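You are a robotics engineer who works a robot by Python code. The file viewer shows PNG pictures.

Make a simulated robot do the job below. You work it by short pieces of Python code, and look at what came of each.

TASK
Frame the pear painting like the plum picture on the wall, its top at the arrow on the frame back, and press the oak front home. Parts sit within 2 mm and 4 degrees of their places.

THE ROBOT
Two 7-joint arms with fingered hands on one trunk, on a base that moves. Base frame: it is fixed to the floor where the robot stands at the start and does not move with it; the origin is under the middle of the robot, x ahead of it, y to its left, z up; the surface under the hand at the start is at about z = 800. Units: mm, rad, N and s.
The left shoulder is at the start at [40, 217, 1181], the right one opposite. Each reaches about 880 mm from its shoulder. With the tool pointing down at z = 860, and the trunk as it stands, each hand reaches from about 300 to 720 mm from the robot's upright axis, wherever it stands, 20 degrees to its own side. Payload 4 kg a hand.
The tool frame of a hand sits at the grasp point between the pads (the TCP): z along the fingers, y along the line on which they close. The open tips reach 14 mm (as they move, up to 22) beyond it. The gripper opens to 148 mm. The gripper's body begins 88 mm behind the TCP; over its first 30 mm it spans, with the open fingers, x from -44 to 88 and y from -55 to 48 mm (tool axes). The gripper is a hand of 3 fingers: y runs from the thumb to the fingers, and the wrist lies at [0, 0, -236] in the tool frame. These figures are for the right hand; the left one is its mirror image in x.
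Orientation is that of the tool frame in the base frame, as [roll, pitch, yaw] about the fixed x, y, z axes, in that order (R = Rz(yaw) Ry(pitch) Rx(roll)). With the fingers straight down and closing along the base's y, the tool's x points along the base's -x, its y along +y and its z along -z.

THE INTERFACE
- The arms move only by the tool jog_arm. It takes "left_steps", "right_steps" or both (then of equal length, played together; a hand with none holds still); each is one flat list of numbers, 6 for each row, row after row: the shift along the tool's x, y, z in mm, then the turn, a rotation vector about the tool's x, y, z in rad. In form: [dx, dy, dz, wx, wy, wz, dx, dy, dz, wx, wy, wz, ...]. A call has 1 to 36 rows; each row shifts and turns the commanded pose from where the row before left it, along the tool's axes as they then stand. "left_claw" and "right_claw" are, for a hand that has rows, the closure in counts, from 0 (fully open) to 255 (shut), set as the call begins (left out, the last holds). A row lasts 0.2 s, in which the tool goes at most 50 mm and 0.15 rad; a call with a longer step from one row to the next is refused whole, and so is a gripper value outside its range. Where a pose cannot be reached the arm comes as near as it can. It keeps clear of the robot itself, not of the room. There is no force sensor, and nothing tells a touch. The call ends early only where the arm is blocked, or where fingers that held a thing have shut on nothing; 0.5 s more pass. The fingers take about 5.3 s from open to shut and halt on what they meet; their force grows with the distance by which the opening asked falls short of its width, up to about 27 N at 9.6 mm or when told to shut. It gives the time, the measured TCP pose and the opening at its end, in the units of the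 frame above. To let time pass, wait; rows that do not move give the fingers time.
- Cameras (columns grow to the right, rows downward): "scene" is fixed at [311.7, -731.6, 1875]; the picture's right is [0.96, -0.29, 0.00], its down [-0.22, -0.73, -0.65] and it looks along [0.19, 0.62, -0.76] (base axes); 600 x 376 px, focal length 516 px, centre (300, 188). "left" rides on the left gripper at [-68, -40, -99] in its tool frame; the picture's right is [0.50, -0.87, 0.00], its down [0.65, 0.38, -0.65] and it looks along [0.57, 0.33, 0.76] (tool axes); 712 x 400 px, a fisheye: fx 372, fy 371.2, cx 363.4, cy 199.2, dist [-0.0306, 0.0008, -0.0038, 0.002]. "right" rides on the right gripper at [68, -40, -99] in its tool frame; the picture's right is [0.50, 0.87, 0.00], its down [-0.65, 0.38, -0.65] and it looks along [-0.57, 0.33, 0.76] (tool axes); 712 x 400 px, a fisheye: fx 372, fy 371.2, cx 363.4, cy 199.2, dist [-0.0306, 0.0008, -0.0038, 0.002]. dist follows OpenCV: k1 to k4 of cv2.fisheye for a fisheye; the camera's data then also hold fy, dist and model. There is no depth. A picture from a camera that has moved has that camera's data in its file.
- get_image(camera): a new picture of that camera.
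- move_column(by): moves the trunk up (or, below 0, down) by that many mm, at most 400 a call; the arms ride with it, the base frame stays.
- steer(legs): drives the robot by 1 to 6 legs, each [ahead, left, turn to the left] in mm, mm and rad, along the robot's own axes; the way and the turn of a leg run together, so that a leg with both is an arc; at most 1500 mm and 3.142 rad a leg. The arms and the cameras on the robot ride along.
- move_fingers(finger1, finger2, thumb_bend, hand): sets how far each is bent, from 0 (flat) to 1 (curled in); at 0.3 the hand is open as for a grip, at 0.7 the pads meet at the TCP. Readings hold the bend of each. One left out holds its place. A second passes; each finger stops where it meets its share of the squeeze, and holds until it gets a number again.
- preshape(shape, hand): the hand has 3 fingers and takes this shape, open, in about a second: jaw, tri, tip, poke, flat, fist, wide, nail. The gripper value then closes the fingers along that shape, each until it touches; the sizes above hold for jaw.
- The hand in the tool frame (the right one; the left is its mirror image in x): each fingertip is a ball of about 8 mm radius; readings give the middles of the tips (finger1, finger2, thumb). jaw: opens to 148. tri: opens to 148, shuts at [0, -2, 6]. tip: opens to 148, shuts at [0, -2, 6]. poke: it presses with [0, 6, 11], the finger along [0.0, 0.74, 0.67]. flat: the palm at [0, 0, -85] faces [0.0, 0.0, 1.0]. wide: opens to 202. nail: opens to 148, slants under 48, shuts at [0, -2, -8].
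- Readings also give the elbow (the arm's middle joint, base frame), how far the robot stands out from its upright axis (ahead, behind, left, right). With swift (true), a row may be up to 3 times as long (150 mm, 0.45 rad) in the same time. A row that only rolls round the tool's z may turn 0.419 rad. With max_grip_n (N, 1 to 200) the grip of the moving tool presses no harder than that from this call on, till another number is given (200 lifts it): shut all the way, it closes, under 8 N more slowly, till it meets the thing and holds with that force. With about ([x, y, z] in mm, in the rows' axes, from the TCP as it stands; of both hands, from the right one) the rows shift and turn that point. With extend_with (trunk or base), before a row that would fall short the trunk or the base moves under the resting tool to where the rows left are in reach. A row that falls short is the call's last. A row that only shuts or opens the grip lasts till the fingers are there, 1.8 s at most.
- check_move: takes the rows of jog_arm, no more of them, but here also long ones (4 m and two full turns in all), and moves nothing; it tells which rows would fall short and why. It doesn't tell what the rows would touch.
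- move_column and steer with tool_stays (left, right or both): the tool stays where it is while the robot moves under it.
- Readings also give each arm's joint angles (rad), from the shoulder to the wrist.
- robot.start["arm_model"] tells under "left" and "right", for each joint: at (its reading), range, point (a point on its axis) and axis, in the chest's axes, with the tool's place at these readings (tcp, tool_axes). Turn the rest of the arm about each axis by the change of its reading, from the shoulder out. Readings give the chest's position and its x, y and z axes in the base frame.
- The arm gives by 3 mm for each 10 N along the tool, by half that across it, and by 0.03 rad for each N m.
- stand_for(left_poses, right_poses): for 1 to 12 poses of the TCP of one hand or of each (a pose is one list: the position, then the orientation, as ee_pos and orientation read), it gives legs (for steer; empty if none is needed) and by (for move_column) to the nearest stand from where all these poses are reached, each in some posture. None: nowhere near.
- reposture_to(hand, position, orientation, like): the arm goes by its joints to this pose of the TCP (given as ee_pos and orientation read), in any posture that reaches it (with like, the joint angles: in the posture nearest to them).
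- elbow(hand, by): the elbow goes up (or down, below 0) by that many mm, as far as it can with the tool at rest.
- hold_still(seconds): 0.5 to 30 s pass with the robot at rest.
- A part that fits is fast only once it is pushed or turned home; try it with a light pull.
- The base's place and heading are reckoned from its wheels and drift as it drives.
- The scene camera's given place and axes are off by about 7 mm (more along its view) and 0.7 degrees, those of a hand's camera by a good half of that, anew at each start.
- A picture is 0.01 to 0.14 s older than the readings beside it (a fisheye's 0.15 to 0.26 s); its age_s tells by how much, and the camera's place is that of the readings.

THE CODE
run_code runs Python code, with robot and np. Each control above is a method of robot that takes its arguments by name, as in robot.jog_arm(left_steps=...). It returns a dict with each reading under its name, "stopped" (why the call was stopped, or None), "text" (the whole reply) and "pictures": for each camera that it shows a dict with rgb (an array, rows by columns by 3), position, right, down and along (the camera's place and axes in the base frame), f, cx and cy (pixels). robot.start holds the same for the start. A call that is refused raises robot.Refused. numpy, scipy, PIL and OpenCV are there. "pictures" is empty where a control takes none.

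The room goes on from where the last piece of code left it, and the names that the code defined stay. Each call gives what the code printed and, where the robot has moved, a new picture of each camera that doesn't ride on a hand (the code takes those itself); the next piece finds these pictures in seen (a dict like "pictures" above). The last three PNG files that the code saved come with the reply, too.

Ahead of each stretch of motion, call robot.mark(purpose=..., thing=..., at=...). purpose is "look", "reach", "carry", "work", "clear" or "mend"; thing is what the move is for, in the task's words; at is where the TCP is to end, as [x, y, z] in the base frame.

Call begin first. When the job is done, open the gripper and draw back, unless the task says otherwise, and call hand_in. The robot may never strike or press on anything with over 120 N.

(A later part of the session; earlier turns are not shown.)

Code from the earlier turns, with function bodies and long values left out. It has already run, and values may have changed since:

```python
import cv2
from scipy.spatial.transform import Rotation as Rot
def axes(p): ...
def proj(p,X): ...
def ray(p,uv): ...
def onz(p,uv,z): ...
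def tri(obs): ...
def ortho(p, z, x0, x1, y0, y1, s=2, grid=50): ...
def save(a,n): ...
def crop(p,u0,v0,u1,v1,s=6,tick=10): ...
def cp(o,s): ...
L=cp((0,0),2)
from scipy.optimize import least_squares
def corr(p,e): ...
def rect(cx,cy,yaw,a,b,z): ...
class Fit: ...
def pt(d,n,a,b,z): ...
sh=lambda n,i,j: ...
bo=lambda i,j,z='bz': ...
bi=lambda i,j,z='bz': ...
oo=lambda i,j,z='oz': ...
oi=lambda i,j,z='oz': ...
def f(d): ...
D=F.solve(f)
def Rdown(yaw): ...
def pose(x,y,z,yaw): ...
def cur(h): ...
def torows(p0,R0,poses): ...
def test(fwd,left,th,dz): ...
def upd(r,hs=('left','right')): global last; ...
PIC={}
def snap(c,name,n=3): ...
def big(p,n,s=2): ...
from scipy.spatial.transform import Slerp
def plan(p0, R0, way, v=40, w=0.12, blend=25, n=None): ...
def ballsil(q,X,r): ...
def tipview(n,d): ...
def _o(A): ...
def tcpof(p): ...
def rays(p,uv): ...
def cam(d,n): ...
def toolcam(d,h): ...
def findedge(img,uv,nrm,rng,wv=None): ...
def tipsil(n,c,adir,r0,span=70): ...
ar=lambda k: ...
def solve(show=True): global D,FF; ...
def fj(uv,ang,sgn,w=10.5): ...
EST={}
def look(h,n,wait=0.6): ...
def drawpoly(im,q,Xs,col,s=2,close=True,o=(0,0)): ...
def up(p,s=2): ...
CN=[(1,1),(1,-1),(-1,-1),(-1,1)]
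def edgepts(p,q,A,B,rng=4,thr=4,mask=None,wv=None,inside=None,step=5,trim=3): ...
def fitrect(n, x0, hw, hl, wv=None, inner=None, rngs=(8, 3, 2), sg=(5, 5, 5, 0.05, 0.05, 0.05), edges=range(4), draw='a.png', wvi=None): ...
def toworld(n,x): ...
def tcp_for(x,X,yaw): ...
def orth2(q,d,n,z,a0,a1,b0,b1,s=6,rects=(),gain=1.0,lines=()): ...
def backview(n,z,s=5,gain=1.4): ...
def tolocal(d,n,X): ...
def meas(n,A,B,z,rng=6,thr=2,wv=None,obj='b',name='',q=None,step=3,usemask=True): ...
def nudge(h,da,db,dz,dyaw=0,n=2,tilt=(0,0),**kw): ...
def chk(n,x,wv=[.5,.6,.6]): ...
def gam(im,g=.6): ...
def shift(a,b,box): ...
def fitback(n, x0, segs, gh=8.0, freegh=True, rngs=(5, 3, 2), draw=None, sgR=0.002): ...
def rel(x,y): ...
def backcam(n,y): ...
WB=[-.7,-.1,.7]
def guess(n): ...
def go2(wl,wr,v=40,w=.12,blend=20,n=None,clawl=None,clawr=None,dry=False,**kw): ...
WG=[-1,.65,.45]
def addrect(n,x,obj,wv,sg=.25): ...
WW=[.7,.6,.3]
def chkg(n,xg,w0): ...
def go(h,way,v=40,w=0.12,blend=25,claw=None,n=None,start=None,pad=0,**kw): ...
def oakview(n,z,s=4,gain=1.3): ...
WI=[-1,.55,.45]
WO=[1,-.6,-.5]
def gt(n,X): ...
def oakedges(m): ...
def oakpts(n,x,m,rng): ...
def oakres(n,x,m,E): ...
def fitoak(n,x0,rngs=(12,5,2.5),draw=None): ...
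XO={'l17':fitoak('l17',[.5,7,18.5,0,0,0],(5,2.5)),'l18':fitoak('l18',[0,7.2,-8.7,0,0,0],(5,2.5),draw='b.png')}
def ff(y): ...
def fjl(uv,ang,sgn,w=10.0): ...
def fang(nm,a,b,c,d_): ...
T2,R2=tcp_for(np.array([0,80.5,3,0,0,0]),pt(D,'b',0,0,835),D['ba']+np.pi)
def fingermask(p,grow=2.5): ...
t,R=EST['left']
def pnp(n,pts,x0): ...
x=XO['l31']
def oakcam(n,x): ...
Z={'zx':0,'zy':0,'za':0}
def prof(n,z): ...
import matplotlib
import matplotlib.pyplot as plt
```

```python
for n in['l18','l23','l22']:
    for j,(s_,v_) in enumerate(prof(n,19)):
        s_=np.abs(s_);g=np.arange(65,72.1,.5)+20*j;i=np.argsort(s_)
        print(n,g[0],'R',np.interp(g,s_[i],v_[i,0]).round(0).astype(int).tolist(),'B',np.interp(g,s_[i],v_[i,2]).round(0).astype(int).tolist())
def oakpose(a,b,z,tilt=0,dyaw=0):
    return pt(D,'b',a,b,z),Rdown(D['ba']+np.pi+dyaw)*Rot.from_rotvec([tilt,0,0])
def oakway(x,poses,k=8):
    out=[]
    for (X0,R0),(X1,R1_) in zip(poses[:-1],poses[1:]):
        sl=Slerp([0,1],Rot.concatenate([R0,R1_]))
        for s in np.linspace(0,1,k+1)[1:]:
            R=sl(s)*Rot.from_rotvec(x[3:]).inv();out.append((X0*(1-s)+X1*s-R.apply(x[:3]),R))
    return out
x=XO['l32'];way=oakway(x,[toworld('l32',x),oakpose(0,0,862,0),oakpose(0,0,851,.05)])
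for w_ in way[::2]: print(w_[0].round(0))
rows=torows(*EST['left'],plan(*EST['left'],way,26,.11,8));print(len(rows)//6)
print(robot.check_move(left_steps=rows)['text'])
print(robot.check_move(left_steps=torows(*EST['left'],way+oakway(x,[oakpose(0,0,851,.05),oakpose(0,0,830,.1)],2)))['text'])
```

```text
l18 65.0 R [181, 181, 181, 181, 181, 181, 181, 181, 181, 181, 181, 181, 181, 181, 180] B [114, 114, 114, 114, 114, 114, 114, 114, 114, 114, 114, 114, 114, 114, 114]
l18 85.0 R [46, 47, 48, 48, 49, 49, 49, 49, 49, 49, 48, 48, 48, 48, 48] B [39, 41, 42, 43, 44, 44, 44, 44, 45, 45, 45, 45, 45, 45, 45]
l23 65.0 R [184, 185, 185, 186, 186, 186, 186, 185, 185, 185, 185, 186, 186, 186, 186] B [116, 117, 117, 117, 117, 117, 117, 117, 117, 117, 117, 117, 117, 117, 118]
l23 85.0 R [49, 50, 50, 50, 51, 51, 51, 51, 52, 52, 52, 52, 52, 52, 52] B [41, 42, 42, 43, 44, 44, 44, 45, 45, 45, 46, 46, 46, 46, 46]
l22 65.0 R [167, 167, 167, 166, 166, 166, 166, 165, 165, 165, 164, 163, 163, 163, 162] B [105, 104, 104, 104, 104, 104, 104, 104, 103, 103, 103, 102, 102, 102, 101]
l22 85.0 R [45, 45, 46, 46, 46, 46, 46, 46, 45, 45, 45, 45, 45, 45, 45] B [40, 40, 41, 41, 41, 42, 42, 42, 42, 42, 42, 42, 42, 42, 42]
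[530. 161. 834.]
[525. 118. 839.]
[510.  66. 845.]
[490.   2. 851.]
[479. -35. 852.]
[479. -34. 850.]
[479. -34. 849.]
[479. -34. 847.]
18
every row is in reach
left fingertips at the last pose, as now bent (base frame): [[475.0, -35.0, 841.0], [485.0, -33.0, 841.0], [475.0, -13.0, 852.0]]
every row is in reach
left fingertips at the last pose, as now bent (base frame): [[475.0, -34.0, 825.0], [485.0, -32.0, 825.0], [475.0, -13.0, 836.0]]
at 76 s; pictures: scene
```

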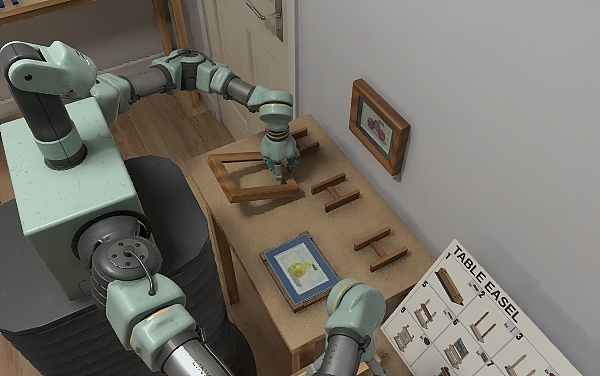

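```python
for n in['l18','l23','l22']:
    for j,(s_,v_) in enumerate(prof(n,-19)):
        s_=np.abs(s_);g=np.arange(65,72.1,.5)+20*j;i=np.argsort(s_)
        print(n,g[0],'R',np.interp(g,s_[i],v_[i,0]).round(0).astype(int).tolist(),'B',np.interp(g,s_[i],v_[i,2]).round(0).astype(int).tolist())
x=XO['l32'];way=oakway(x,[toworld('l32',x),oakpose(0,-1,862,0),oakpose(0,-2,849,.05)])
for i,dz in enumerate([12,16,14,11,8,5,2]): way[i]=(way[i][0]+[0,0,dz],way[i][1])
robot.mark(purpose='carry',thing='oak front',at=[479,-34,834])
go('left',way,v=26,w=.11,blend=8,pad=1)
p=look('left','l33',.5);XO['l33']=fitoak('l33',x,rngs=(10,5,2.5));save(up(p),'a.png')
save(crop(look('right','r21',0),320,210,620,400,s=5),'c.png')
```

```text
l18 65.0 R [26, 27, 29, 32, 33, 33, 33, 34, 34, 34, 34, 34, 35, 35, 35] B [10, 11, 11, 12, 11, 10, 9, 9, 9, 9, 9, 9, 10, 10, 10]
l18 85.0 R [19, 20, 23, 24, 23, 22, 20, 20, 20, 20, 20, 21, 21, 21, 21] B [6, 7, 8, 9, 7, 5, 4, 4, 4, 4, 4, 4, 4, 4, 4]
l23 65.0 R [26, 26, 28, 30, 31, 31, 31, 31, 31, 31, 31, 31, 31, 31, 31] B [11, 10, 10, 11, 10, 9, 8, 7, 7, 7, 7, 8, 7, 7, 7]
l23 85.0 R [20, 22, 24, 25, 24, 23, 21, 21, 21, 21, 21, 21, 22, 22, 22] B [7, 8, 9, 9, 8, 6, 4, 4, 4, 4, 4, 4, 4, 4, 5]
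l22 65.0 R [133, 127, 112, 88, 65, 49, 43, 43, 44, 44, 44, 44, 43, 43, 42] B [84, 80, 68, 48, 28, 14, 9, 10, 11, 12, 12, 11, 11, 11, 11]
l22 85.0 R [18, 23, 28, 32, 33, 31, 29, 29, 28, 28, 28, 28, 28, 28, 27] B [6, 8, 11, 13, 12, 9, 7, 6, 6, 6, 6, 6, 6, 6, 6]
t 79.8 stopped None base [83.5, -47.5, 0.191] chest [87.0, -54.1, 1181.5]
left [480.4 -36.4 843.7] rpy [-0.4346 -0.003  -2.9326] gap 18.0 bend [0.72, 0.71, 0.61] tips [[-3.7, 0.4, 3.5], [5.6, 1.4, 4.5], [0.3, -23.4, 3.9]] q [1.398, -0.188, -1.768, 1.442, -2.506, 2.29, 2.426]
err [ 0.9 -0.2 -0.3] [-0.0011 -0.0046 -0.0012]
l33 tcp [479.1 -37.2 843.1] [-0.434  -0.004  -2.9289]
l33 oak in tool [  0.71  72.06 -39.11] [-0.383   0.0048  0.0037] [('i-x', 65, 0.01), ('i-y', 7, 0.01), ('i+x', 6, 0.11), ('i+y', 19, 0.02), ('t+x', 10, -0.13), ('t+y', 11, 0.02), ('w-x', 67, -0.02)]
   world [ 497.11 -117.05  848.27] [-5.1000e-02 -2.0000e-04 -2.9336e+00]
r21 tcp [ 503.9 -385.6  880.4] [ 7.000e-04 -1.000e-04  6.575e-01]
at 80 s; pictures: scene, a.png, c.png
```

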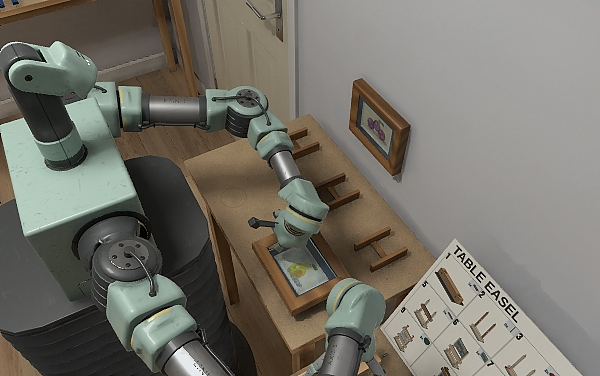

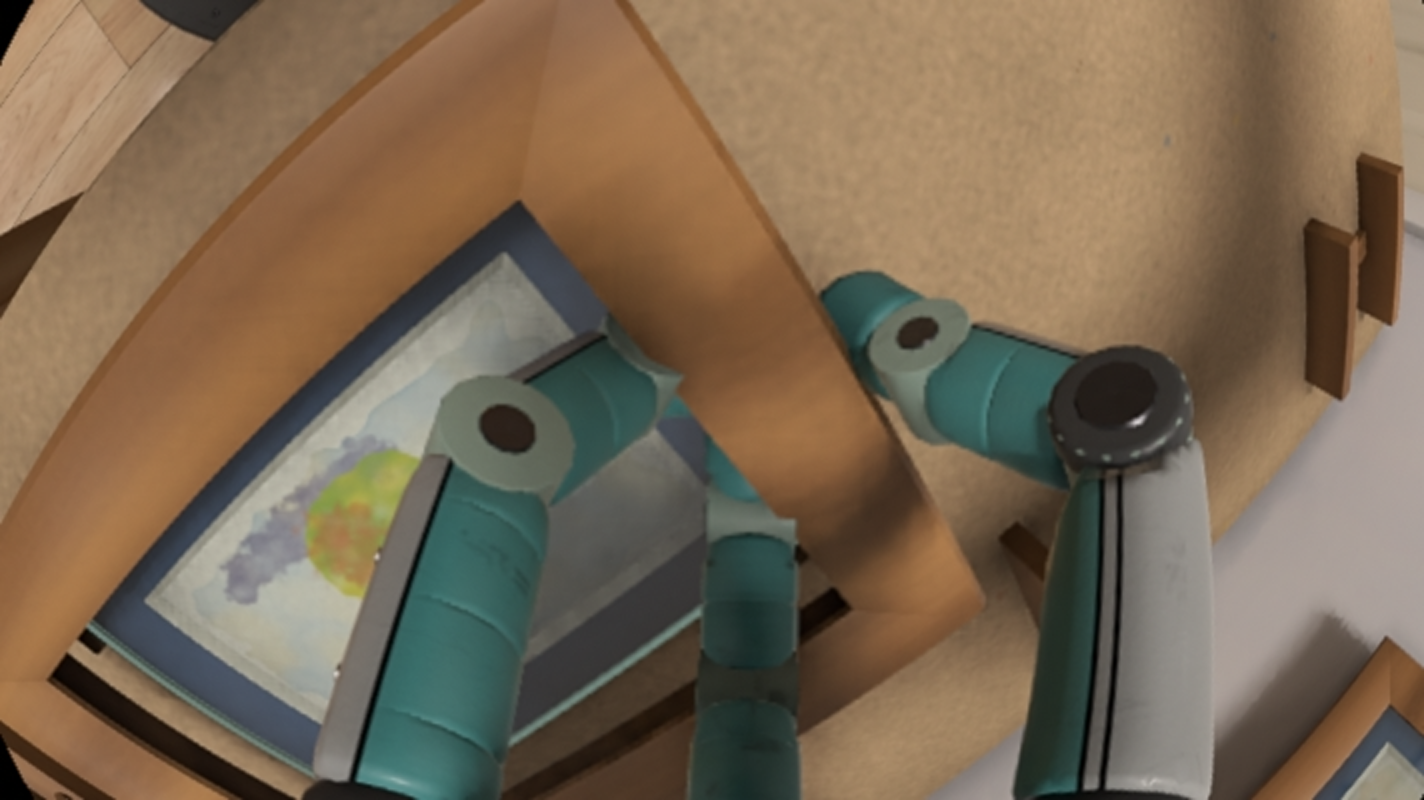

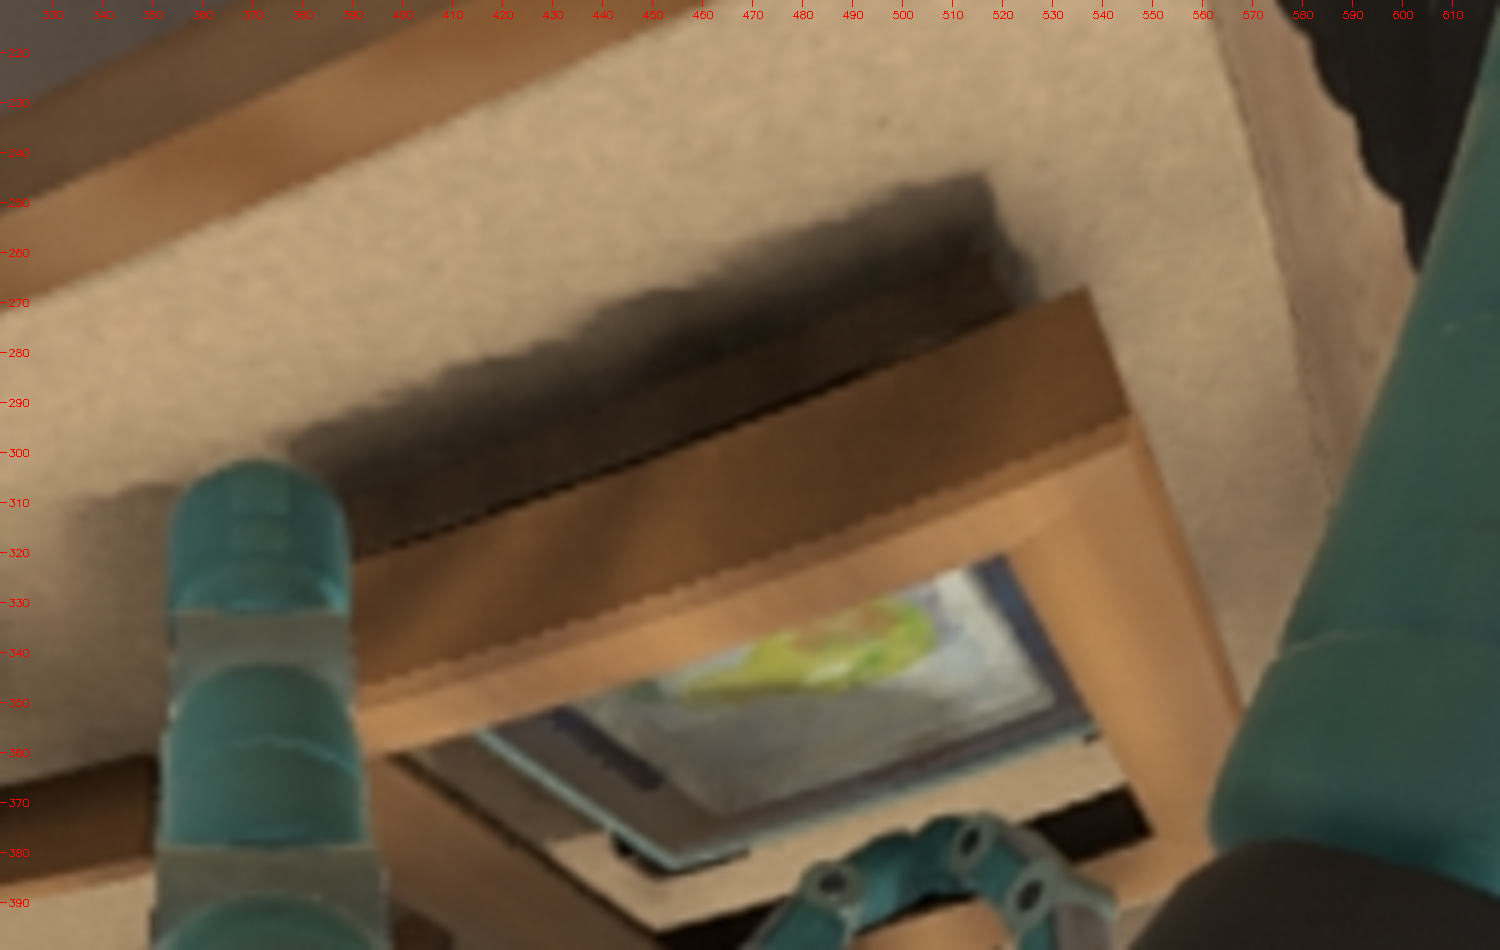

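```python
# all in the back's frame: a, b, h (h above the ledge)
Rb_=Rot.from_euler('z',D['ba']);B0=pt(D,'b',0,0,D['b0'])
def camB(n):
    q=cam(D,n);q['position']=Rb_.inv().apply(q['position']-B0)
    for k in('right','down','along'): q[k]=Rb_.inv().apply(q[k])
    return q
def rectE(nm,hw,hl,z,wv,c=(0,0),yaw=0,sides=range(4),tr=1.5):
    o=[];R=Rot.from_euler('z',yaw)
    for i in sides:
        A=np.array([CN[i][0]*hw,CN[i][1]*hl,z]);B=np.array([CN[(i+1)%4][0]*hw,CN[(i+1)%4][1]*hl,z]);d=(B-A)/np.linalg.norm(B-A)*tr
        o.append((nm+'FRNL'[i],R.apply(A+d)+[*c,0],R.apply(B-d)+[*c,0],wv))
    return o
WIN=rectE('win',41.05,61.05,5.9,WW,(0,.3),.001);GLS=rectE('gl',60,80,9,WG,(0,-.3),0)
def getE(n,q,EE,rng,Tf=lambda X:X,occ=None,thr=2.5,step=4):
    p=PIC[n];mk=fingermask(p,1.5)
    if occ is not None: mk=mk|occ
    o=[]
    for k,(nm,A,B,wv) in enumerate(EE):
        e=edgepts(p,q,Tf(A),Tf(B),rng,thr,mk,wv,Tf(np.array([0,0,A[2]])),step=step)
        if len(e)>3:o.append((k,nm,e,rays(p,e)))
    return o
def resE(q,EE,E,Tf=lambda X:X):
    r=[]
    for k,nm,e,ry in E:
        nn=axes(q)@np.cross(Tf(EE[k][1])-q['position'],Tf(EE[k][2])-q['position']);r.append(ry@nn/np.linalg.norm(nn)*372)
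    return r
def wr(r): return [x/(.3*np.sqrt(len(x)/3)) for x in r]
def showE(n,Es,fn,box=None,s=2):
    p=PIC[n];im=up(p,s)
    for E,col in Es:
        for e in E:
            for a in (e[2]+.5)*s: cv2.circle(im,(int(a[0]),int(a[1])),1 if s<3 else 2,col,-1)
    if box: im=im[box[1]*s:box[3]*s,box[0]*s:box[2]*s]
    save(im,fn)
# the parked right camera, from the picture with the bare mat
q0=camB('r18');e=np.zeros(6);sgc=np.array([1,1,1,.002,.002,.002])
EB=WIN+rectE('mat',60,80,5.9,WB,(0,.3),.001,sides=[0,3])
for rng in(4,2):
    E=getE('r18',corr(q0,e),EB,rng);e=least_squares(lambda e:np.concatenate(wr(resE(corr(q0,e),EB,E))+[e/sgc]),e,loss='soft_l1',x_scale=sgc).x
QR=corr(q0,e);print(e.round(4),[(a[1],float(np.median(r).round(2))) for a,r in zip(E,resE(QR,EB,E))])
for bx in[(235,330,320,385),(500,140,560,190),(230,130,320,210)]: print(shift('r18','r21',bx))
O2=dict(hi=53.85,ht=78.1,zt=5.,hw=80.,zw=3.,zb=-20.,hr=68.5,zl=-2.)
def oakE(m,view):
    hi,ht,hw,hr=m['hi'],m['ht'],m['hw'],m['hr']
    if view=='L':  # camera near-left
        return rectE('i',hi,hi+20,0,WI,sides=[2,3])+rectE('i',hi,hi+20,0,[.15,0,-1],sides=[1])+rectE('t',ht,ht+20,m['zt'],WO,sides=[0,1])+rectE('w',hw,hw+20,m['zw'],[.5,-.4,-.8],sides=[2])+rectE('r',hr,hr+20,m['zb'],WW,sides=[0,1])
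    return rectE('i',hi,hi+20,0,WI,sides=[1,2])+rectE('b',hw,hw+20,m['zb'],None,sides=[1])+rectE('t',ht,ht+20,m['zt'],WW,sides=[1])+rectE('w',hw,hw+20,m['zw'],[-.4,-.6,-.7],sides=[2])+rectE('r',hr,hr+20,m['zb'],WW,sides=[0,3])+[('vert',np.array([-hw,-hw-20,m['zb']+1]),np.array([-hw,-hw-20,m['zw']-1]),None)]
def TF(o): R=Rot.from_rotvec(o[3:6]);return lambda X:R.apply(X)+o[:3]
def polymask(q,Xs):
    t=np.linspace(0,1,30)[:,None];uv=np.vstack([proj(q,Xs[i]*(1-t)+Xs[(i+1)%4]*t) for i in range(4)]);m=np.zeros((400,712),np.uint8);cv2.fillPoly(m,[np.clip(uv,-3000,3000).round().astype(np.int32)],1);return m
def through(q,o,z=0,er=4):
    T=TF(o);m=polymask(q,[T(np.array([a*53.85,b*73.85,0])) for a,b in CN])&polymask(q,[T(np.array([a*53.85,b*73.85,-2])) for a,b in CN])
    return 1-cv2.erode(m,np.ones((2*er+1,2*er+1),np.uint8))
def joint(nl,nr,xo,free=False,rngs=(5,3,2),extra=None):
    X,R=toworld(nl,xo);o0=np.r_[Rb_.inv().apply(X-B0),(Rb_.inv()*R*Rdown(np.pi).inv()).as_rotvec()]
    QL=camB(nl);ks=list(O2);m0=np.array([O2[k] for k in ks])
    y0=np.r_[o0,np.zeros(12),m0];sg=np.r_[[5]*3,[.03]*3,[1.5]*3,[.004]*3,[.4]*3,[.001]*3,np.array([.2,.5,.4,.4,1,1.5,1,1])*(1 if free else .02)];y=y0.copy()
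    def un(y): return y[:6],corr(QL,y[6:12]),corr(QR,y[12:18]),dict(zip(ks,y[18:]))
    for rng in rngs:
        o,ql,qr,m=un(y);S_=[]
        for n,q,v in[(nl,ql,'L'),(nr,qr,'R')]:
            oc=through(q,o);EO=oakE(m,v);ex=np.zeros((400,712),np.uint8)
            if v=='R' and extra is not None: cv2.fillPoly(ex,[np.array(extra,np.int32)],1)
            Eo=[e for e in getE(n,q,EO,rng,TF(o),ex) if e[1][0]!='r']+[e for e in getE(n,q,EO,rng,TF(o),oc|ex) if e[1][0]=='r']
            S_.append((getE(n,q,WIN+GLS,rng,occ=oc|ex),Eo))
        def rs(y):
            o,ql,qr,m=un(y);return resE(ql,WIN+GLS,S_[0][0])+resE(ql,oakE(m,'L'),S_[0][1],TF(o))+resE(qr,WIN+GLS,S_[1][0])+resE(qr,oakE(m,'R'),S_[1][1],TF(o))
        r=least_squares(lambda y:np.concatenate(wr(rs(y))+[(y-y0)/sg]),y,loss='soft_l1',x_scale=sg);y=r.x
    sd=np.sqrt(np.diag(np.linalg.inv(r.jac.T@r.jac)))
    print('oak a,b,h',y[:3].round(2),'rot',y[3:6].round(4),'sd',sd[:6].round(4),'| kin',o0.round(3))
    if free: print({k:(round(float(v),2),round(float(s),2)) for k,v,s in zip(ks,y[18:],sd[18:])})
    print([(e[1],len(a),float(np.median(a).round(1))) for e,a in zip(S_[0][0]+S_[0][1]+S_[1][0]+S_[1][1],rs(y))])
    showE(nl,[(S_[0][0],(255,0,0)),(S_[0][1],(0,255,255))],'a.png');showE(nr,[(S_[1][0],(255,0,0)),(S_[1][1],(0,255,255))],'b.png',(320,210,620,400),5)
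    return y[:6],dict(zip(ks,y[18:]))
o,m=joint('l33','r21',XO['l33'],free=True,extra=[(460,400),(478,376),(520,367),(548,400)])
```

```text
[-2.314e-01  6.930e-02  1.047e+00  2.900e-03 -1.300e-03 -9.000e-04] [('winF', -0.08), ('winR', -0.06), ('winN', -0.06), ('winL', -0.09), ('matF', 0.1), ('matL', 0.2)]
[ 0.94 -0.28  0.96]
[0.23 0.14 1.  ]
[0.65 0.17 0.99]
oak a,b,h [-0.63 -2.92 37.9 ] rot [ 0.0528  0.0007 -0.0011] sd [0.163  0.1316 0.1664 0.0015 0.002  0.0015] | kin [-5.0300e-01 -2.7430e+00  3.7151e+01  5.1000e-02  0.0000e+00  1.0000e-03]
{'hi': (53.87, 0.11), 'ht': (77.7, 0.21), 'zt': (5.07, 0.12), 'hw': (80.3, 0.21), 'zw': (-2.22, 3.06), 'zb': (-21.34, 0.27), 'hr': (69.04, 0.43), 'zl': (-2.0, 1.0)}
[('winF', 4, 0.1), ('winR', 25, -0.0), ('winN', 59, -0.2), ('winL', 4, -0.0), ('glF', 6, -0.1), ('glR', 33, -0.0), ('iN', 82, 0.1), ('iL', 9, 0.1), ('iR', 23, -0.0), ('tF', 12, 0.0), ('tR', 13, 0.1), ('wN', 83, 0.1), ('rF', 5, -0.0), ('rR', 29, -0.0), ('winF', 7, 0.2), ('winN', 6, 0.3), ('winL', 16, 0.2), ('glF', 10, -0.4), ('glL', 20, -0.1), ('iR', 28, 0.1), ('iN', 11, -0.1), ('bR', 37, -0.1), ('tR', 37, 0.1), ('wN', 8, -0.6), ('vert', 4, 0.3), ('rL', 6, 0.0)]
at 80 s; pictures: a.png, b.png
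```

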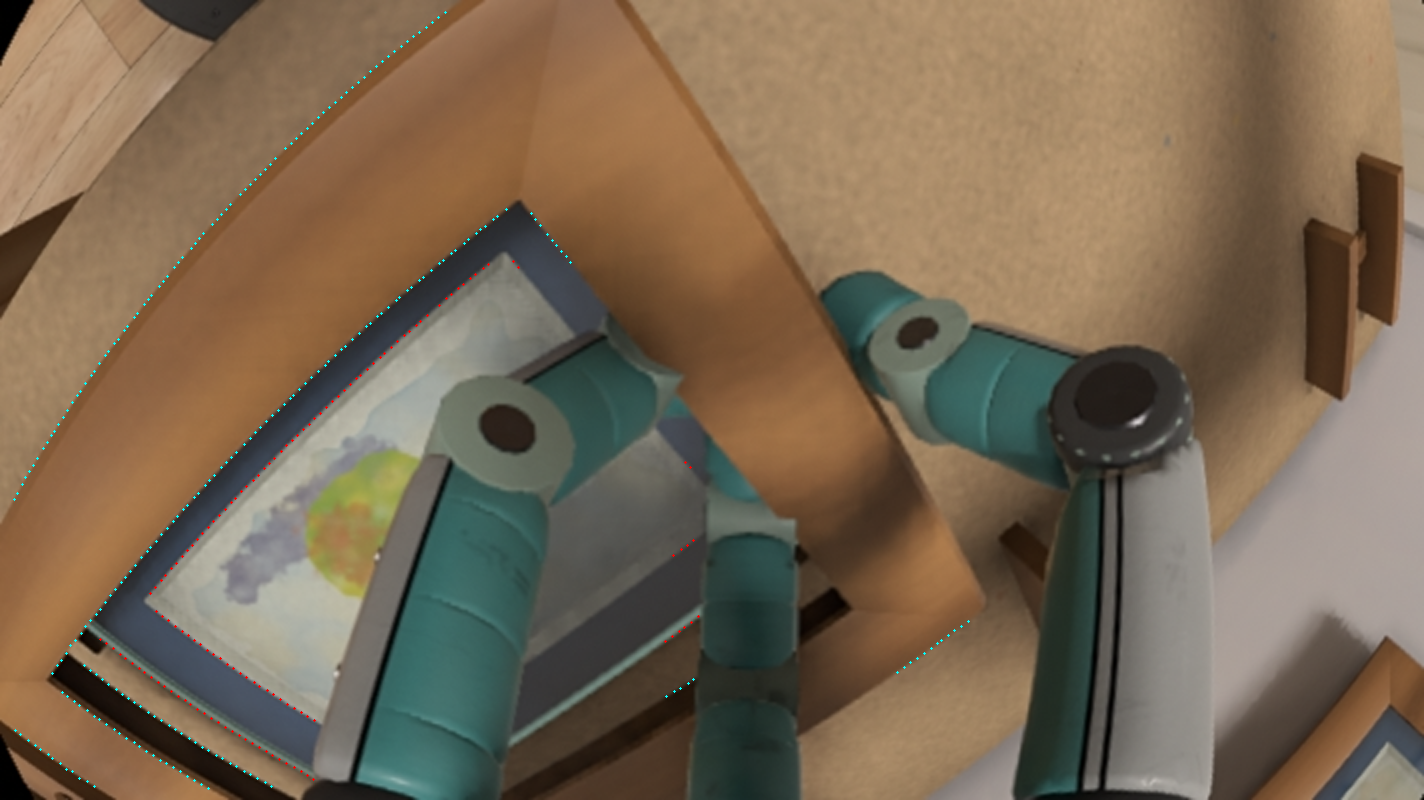

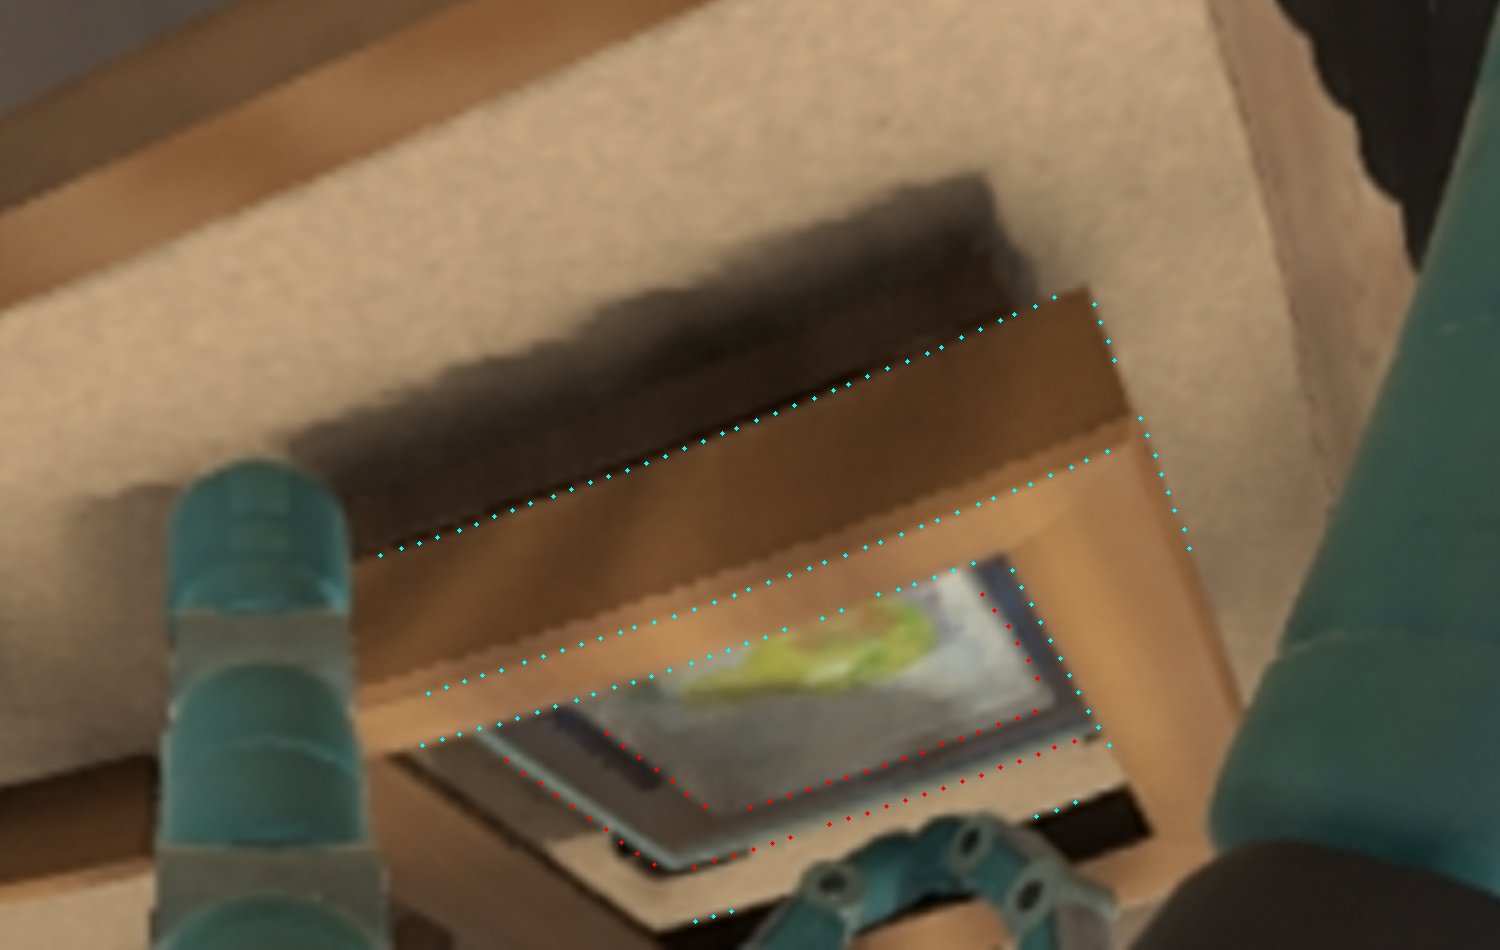

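```python
O2.update(m);O2['zw']=0.
def oakmove(o,targets,**kw):
    t,R=EST['left'];way=[]
    for o1 in targets:
        o1=np.array(o1,float);dR=Rb_*Rot.from_rotvec(o1[3:])*Rot.from_rotvec(o[3:]).inv()*Rb_.inv()
        c0=B0+Rb_.apply(o[:3]);c1=B0+Rb_.apply(o1[:3]);way.append((c1+dR.apply(t-c0),dR*R))
    return go('left',way,**kw)
oakmove(o,[[0,-2.9,35.5,.055,0,0],[0,-2.1,28,.07,0,0]],n=4,blend=.5,pad=2)
look('left','l34',.4);look('right','r22',0);XO['l34']=fitoak('l34',XO['l33'],rngs=(10,5,2.5))
o,_=joint('l34','r22',XO['l34'],extra=[(455,400),(476,368),(520,359),(548,400)])
```

```text
t 81.0 stopped None base [83.5, -47.5, 0.191] chest [87.0, -54.2, 1181.5]
left [479.9 -35.2 836.2] rpy [-0.4516 -0.008  -2.9296] gap 18.0 bend [0.72, 0.71, 0.61] tips [[-3.7, 0.4, 3.5], [5.6, 1.4, 4.5], [0.3, -23.4, 3.9]] q [1.388, -0.201, -1.787, 1.412, -2.505, 2.285, 2.414]
err [0.4 1.  1.6] [-0.0006  0.0048 -0.0019]
l34 tcp [479.5 -36.  835.9] [-0.4533 -0.0089 -2.9314]
r22 tcp [ 503.9 -385.8  880.4] [0.0008 0.     0.6572]
l34 oak in tool [  0.83  72.02 -39.2 ] [-0.3848  0.0052  0.0023] [('i-x', 65, 0.02), ('i-y', 7, 0.08), ('i+x', 5, 0.29), ('i+y', 18, -0.28), ('t+x', 10, -0.13), ('t+y', 10, 2.31), ('w-x', 67, -0.02)]
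   world [ 497.48 -115.93  839.59] [-0.0685 -0.0045 -2.935 ]
oak a,b,h [-0.17 -2.96 27.95] rot [ 0.0703  0.004  -0.0017] sd [0.0942 0.1804 0.1314 0.0015 0.0019 0.0016] | kin [ 8.4000e-02 -1.7160e+00  2.8471e+01  6.8000e-02  4.0000e-03 -1.0000e-03]
[('winF', 6, -0.0), ('winR', 24, 0.1), ('winN', 49, -0.1), ('glF', 6, 0.0), ('glR', 29, -0.1), ('iN', 82, 0.1), ('iL', 9, 0.0), ('iR', 23, -0.0), ('tF', 13, -0.1), ('tR', 7, 0.8), ('wN', 83, 0.1), ('rF', 5, 0.2), ('rR', 30, -0.6), ('winF', 11, 0.3), ('winN', 9, 0.3), ('winL', 13, 0.3), ('glF', 11, -0.4), ('glL', 7, -0.3), ('iR', 29, 0.0), ('iN', 14, -0.1), ('bR', 37, -0.1), ('tR', 36, 0.0), ('wN', 11, -0.6), ('vert', 4, 0.5), ('rL', 6, -0.0)]
at 81 s; pictures: scene, a.png, b.png
```

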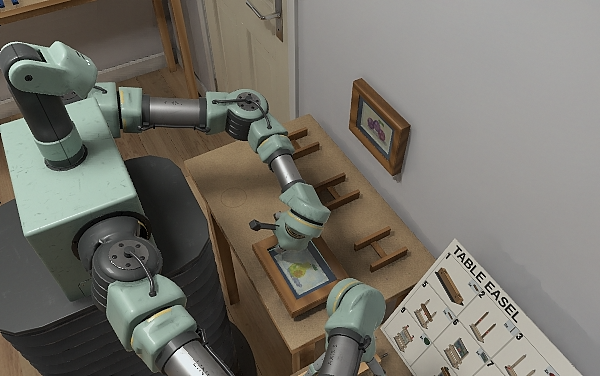

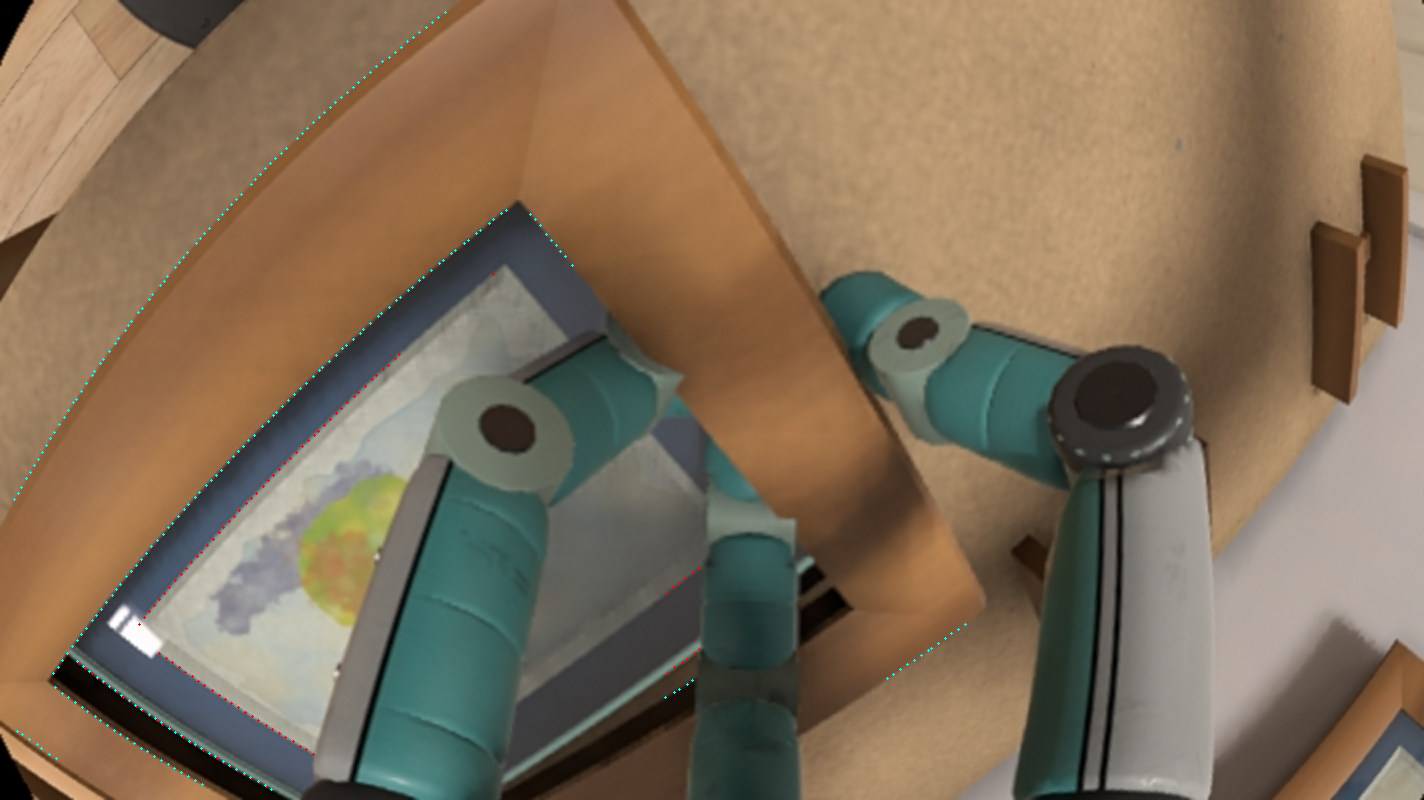

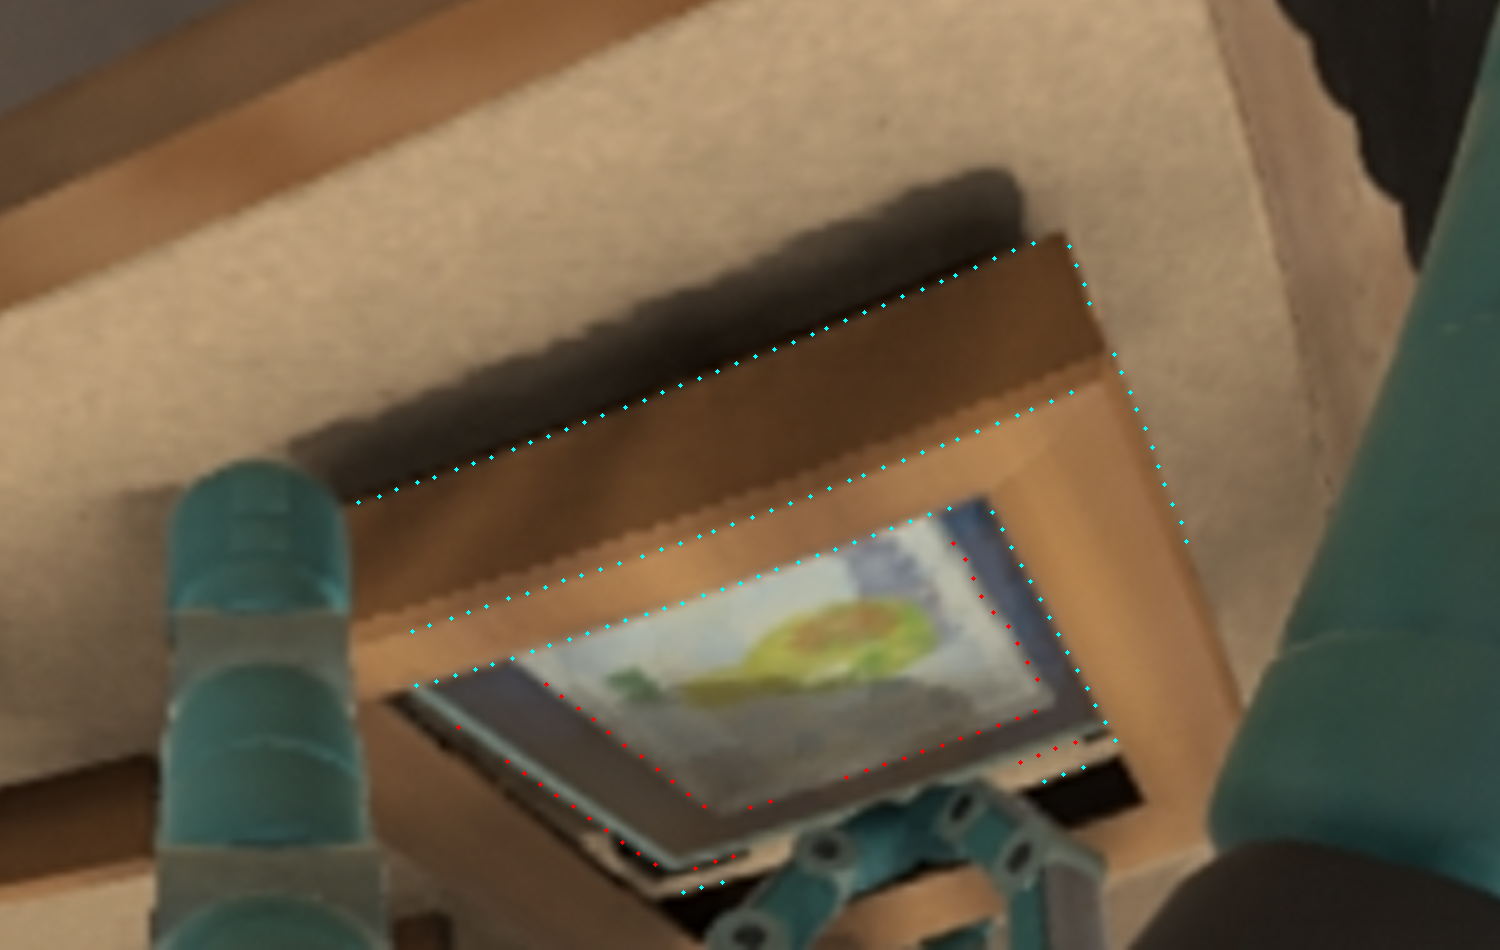

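```python
oakmove(o,[[0,-1.3,26.5,.07,.002,0],[0,-1.3,23.2,.07,.002,0]],n=3,blend=.5,pad=2)
look('left','l35',.4);look('right','r23',0);XO['l35']=fitoak('l35',XO['l34'],rngs=(6,4,2.5))
o,_=joint('l35','r23',XO['l35'],extra=[(455,400),(476,364),(520,355),(548,400)])
```

```text
t 82.1 stopped None base [83.5, -47.5, 0.191] chest [87.6, -53.2, 1182.4]
left [479.  -34.7 833.3] rpy [-0.4496 -0.006  -2.9296] gap 18.3 bend [0.72, 0.72, 0.61] tips [[-4.2, -0.3, 3.9], [5.9, 0.2, 3.9], [0.0, -23.2, 4.5]] q [1.382, -0.199, -1.789, 1.41, -2.506, 2.281, 2.414]
err [-0.2 -0.3  2.2] [-0.0031 -0.0015  0.0002]
l35 tcp [480.4 -34.  833.8] [-0.4498 -0.0064 -2.9282]
r23 tcp [ 503.6 -385.8  880.5] [ 6.000e-04 -5.000e-04  6.573e-01]
l35 oak in tool [  0.57  71.59 -39.38] [-0.38    0.0082  0.0035] [('i-x', 65, 0.04), ('i-y', 4, -0.06), ('i+y', 19, 0.01), ('t+x', 5, -0.07), ('t+y', 11, 0.0), ('w-x', 66, -0.03)]
   world [ 498.26 -113.61  838.17] [-6.9800e-02  5.0000e-04 -2.9337e+00]
oak a,b,h [-0.03 -1.22 26.61] rot [ 0.0731  0.0024 -0.0018] sd [0.0968 0.1937 0.176  0.0016 0.0024 0.0016] | kin [ 1.3220e+00  3.9200e-01  2.7047e+01  7.0000e-02 -0.0000e+00  1.0000e-03]
[('winR', 27, 0.3), ('winN', 57, -0.1), ('glR', 28, -0.3), ('iN', 82, 0.0), ('iL', 5, -0.0), ('iR', 24, -0.1), ('tF', 6, -0.0), ('tR', 12, 0.5), ('wN', 82, 0.1), ('rR', 30, -0.3), ('winF', 11, 0.3), ('winN', 9, 0.2), ('winL', 4, 0.4), ('glF', 9, -0.5), ('glL', 6, -0.2), ('iR', 29, 0.0), ('iN', 14, -0.0), ('bR', 37, -0.0), ('tR', 37, 0.0), ('wN', 12, -0.7), ('vert', 4, 0.4), ('rL', 5, -0.1)]
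at 82 s; pictures: scene, a.png, b.png
```

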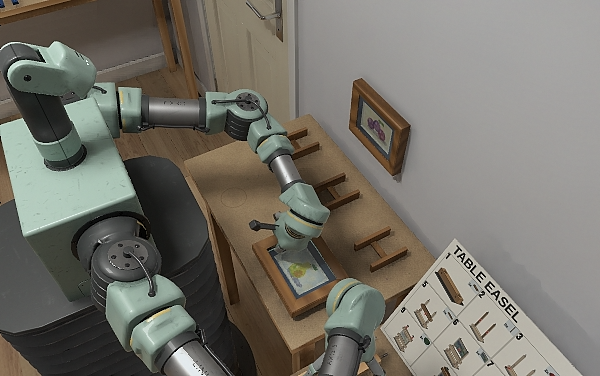

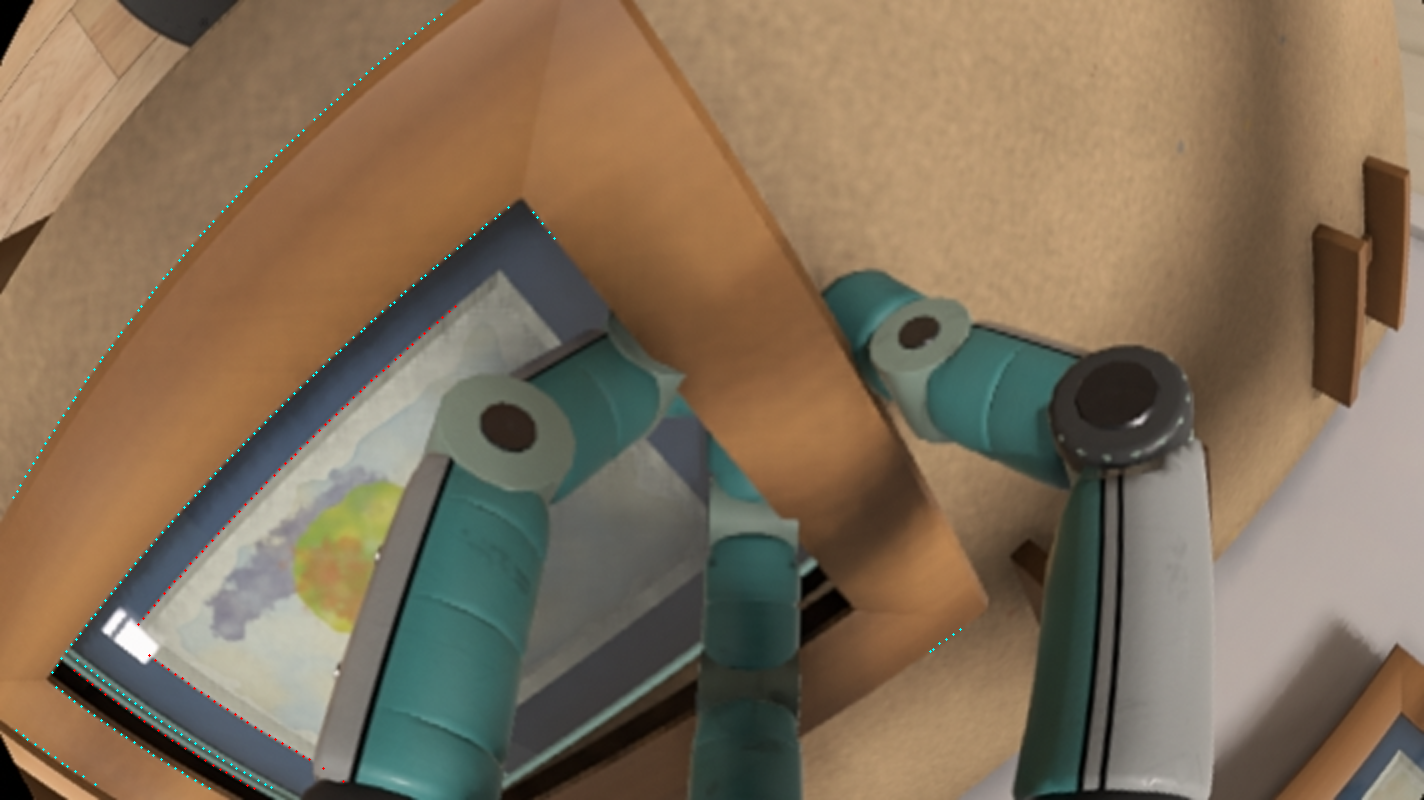

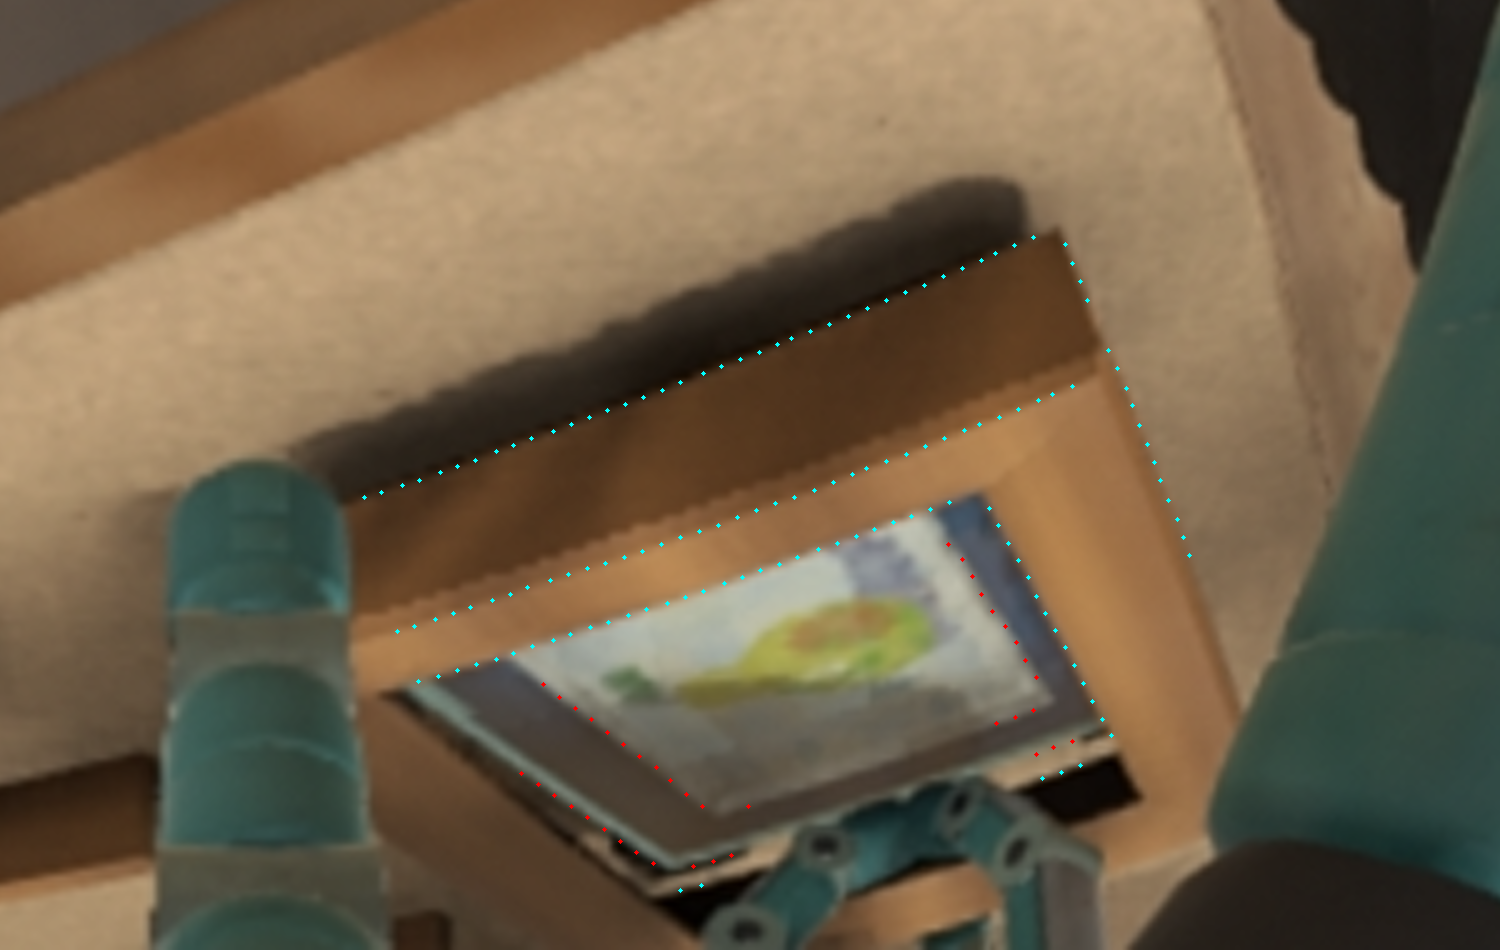

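```python
oakmove(o,[[0,-1.6,27.6,.095,.002,-.001]],n=2)
robot.mark(purpose='clear',thing='oak front',at=(EST['left'][0]+[0,0,8]).tolist())
upd(robot.move_fingers(thumb_bend=.52,hand='left'),['left'])
look('left','l36',.5);look('right','r24',0);XO['l36']=fitoak('l36',XO['l35'],rngs=(16,8,4,2.5))
o,_=joint('l36','r24',XO['l36'],rngs=(8,5,3,2),extra=[(455,400),(476,364),(520,355),(548,400)])
```

```text
t 82.8 stopped None base [83.5, -47.5, 0.191] chest [87.4, -54.4, 1180.9]
left [478.8 -34.8 833.5] rpy [-0.4726 -0.006  -2.9306] gap 18.2 bend [0.72, 0.72, 0.61] tips [[-4.2, -0.3, 3.9], [6.0, 1.3, 3.6], [0.1, -23.3, 4.2]] q [1.389, -0.213, -1.803, 1.396, -2.503, 2.292, 2.407]
err [-1.6 -0.5 -3.1] [ 0.0008  0.0003 -0.0032]
t 84.1 stopped None base [83.5, -47.5, 0.191] chest [87.7, -54.7, 1180.9]
left [479.6 -35.7 833.9] rpy [-0.4736 -0.008  -2.9306] gap 17.6 bend [0.74, 0.73, 0.51] tips [[-3.9, -7.4, 2.3], [7.0, -7.4, 1.7], [0.8, -40.2, 5.1]] q [1.388, -0.215, -1.805, 1.396, -2.503, 2.292, 2.407]
l36 tcp [478.1 -35.5 833.3] [-0.4725 -0.0082 -2.9319]
r24 tcp [ 503.9 -386.   880.4] [ 1.000e-03 -2.000e-04  6.572e-01]
l36 oak in tool [  1.25  68.43 -38.7 ] [-0.325   0.0058 -0.0033] [('i-x', 65, -0.12), ('i-y', 8, 0.62), ('i+x', 15, -0.28), ('i+y', 21, -0.59), ('t+y', 16, 0.42), ('w-x', 68, 0.06)]
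   world [ 495.69 -112.08  836.62] [-1.4740e-01 -1.7000e-03 -2.9305e+00]
oak a,b,h [ 0.52  4.93 24.59] rot [ 0.1498 -0.007   0.0024] sd [0.0986 0.134  0.2315 0.0031 0.0027 0.0018] | kin [-8.700e-01  2.421e+00  2.550e+01  1.470e-01  2.000e-03  4.000e-03]
[('winF', 35, 0.1), ('winR', 8, -0.7), ('winN', 61, 0.1), ('winL', 11, -0.2), ('glF', 31, 0.2), ('iN', 82, 0.4), ('iL', 7, 0.2), ('iR', 27, 1.4), ('tR', 19, 0.3), ('wN', 83, -0.3), ('rF', 27, 0.0), ('rR', 24, -1.9), ('winF', 12, 0.7), ('winN', 10, 0.3), ('glF', 6, 0.1), ('glL', 5, 0.1), ('iR', 29, -0.1), ('iN', 14, 0.2), ('bR', 37, -0.2), ('tR', 37, 0.5), ('wN', 12, -0.6), ('vert', 4, 0.3)]
at 84 s; pictures: scene, a.png, b.png
```

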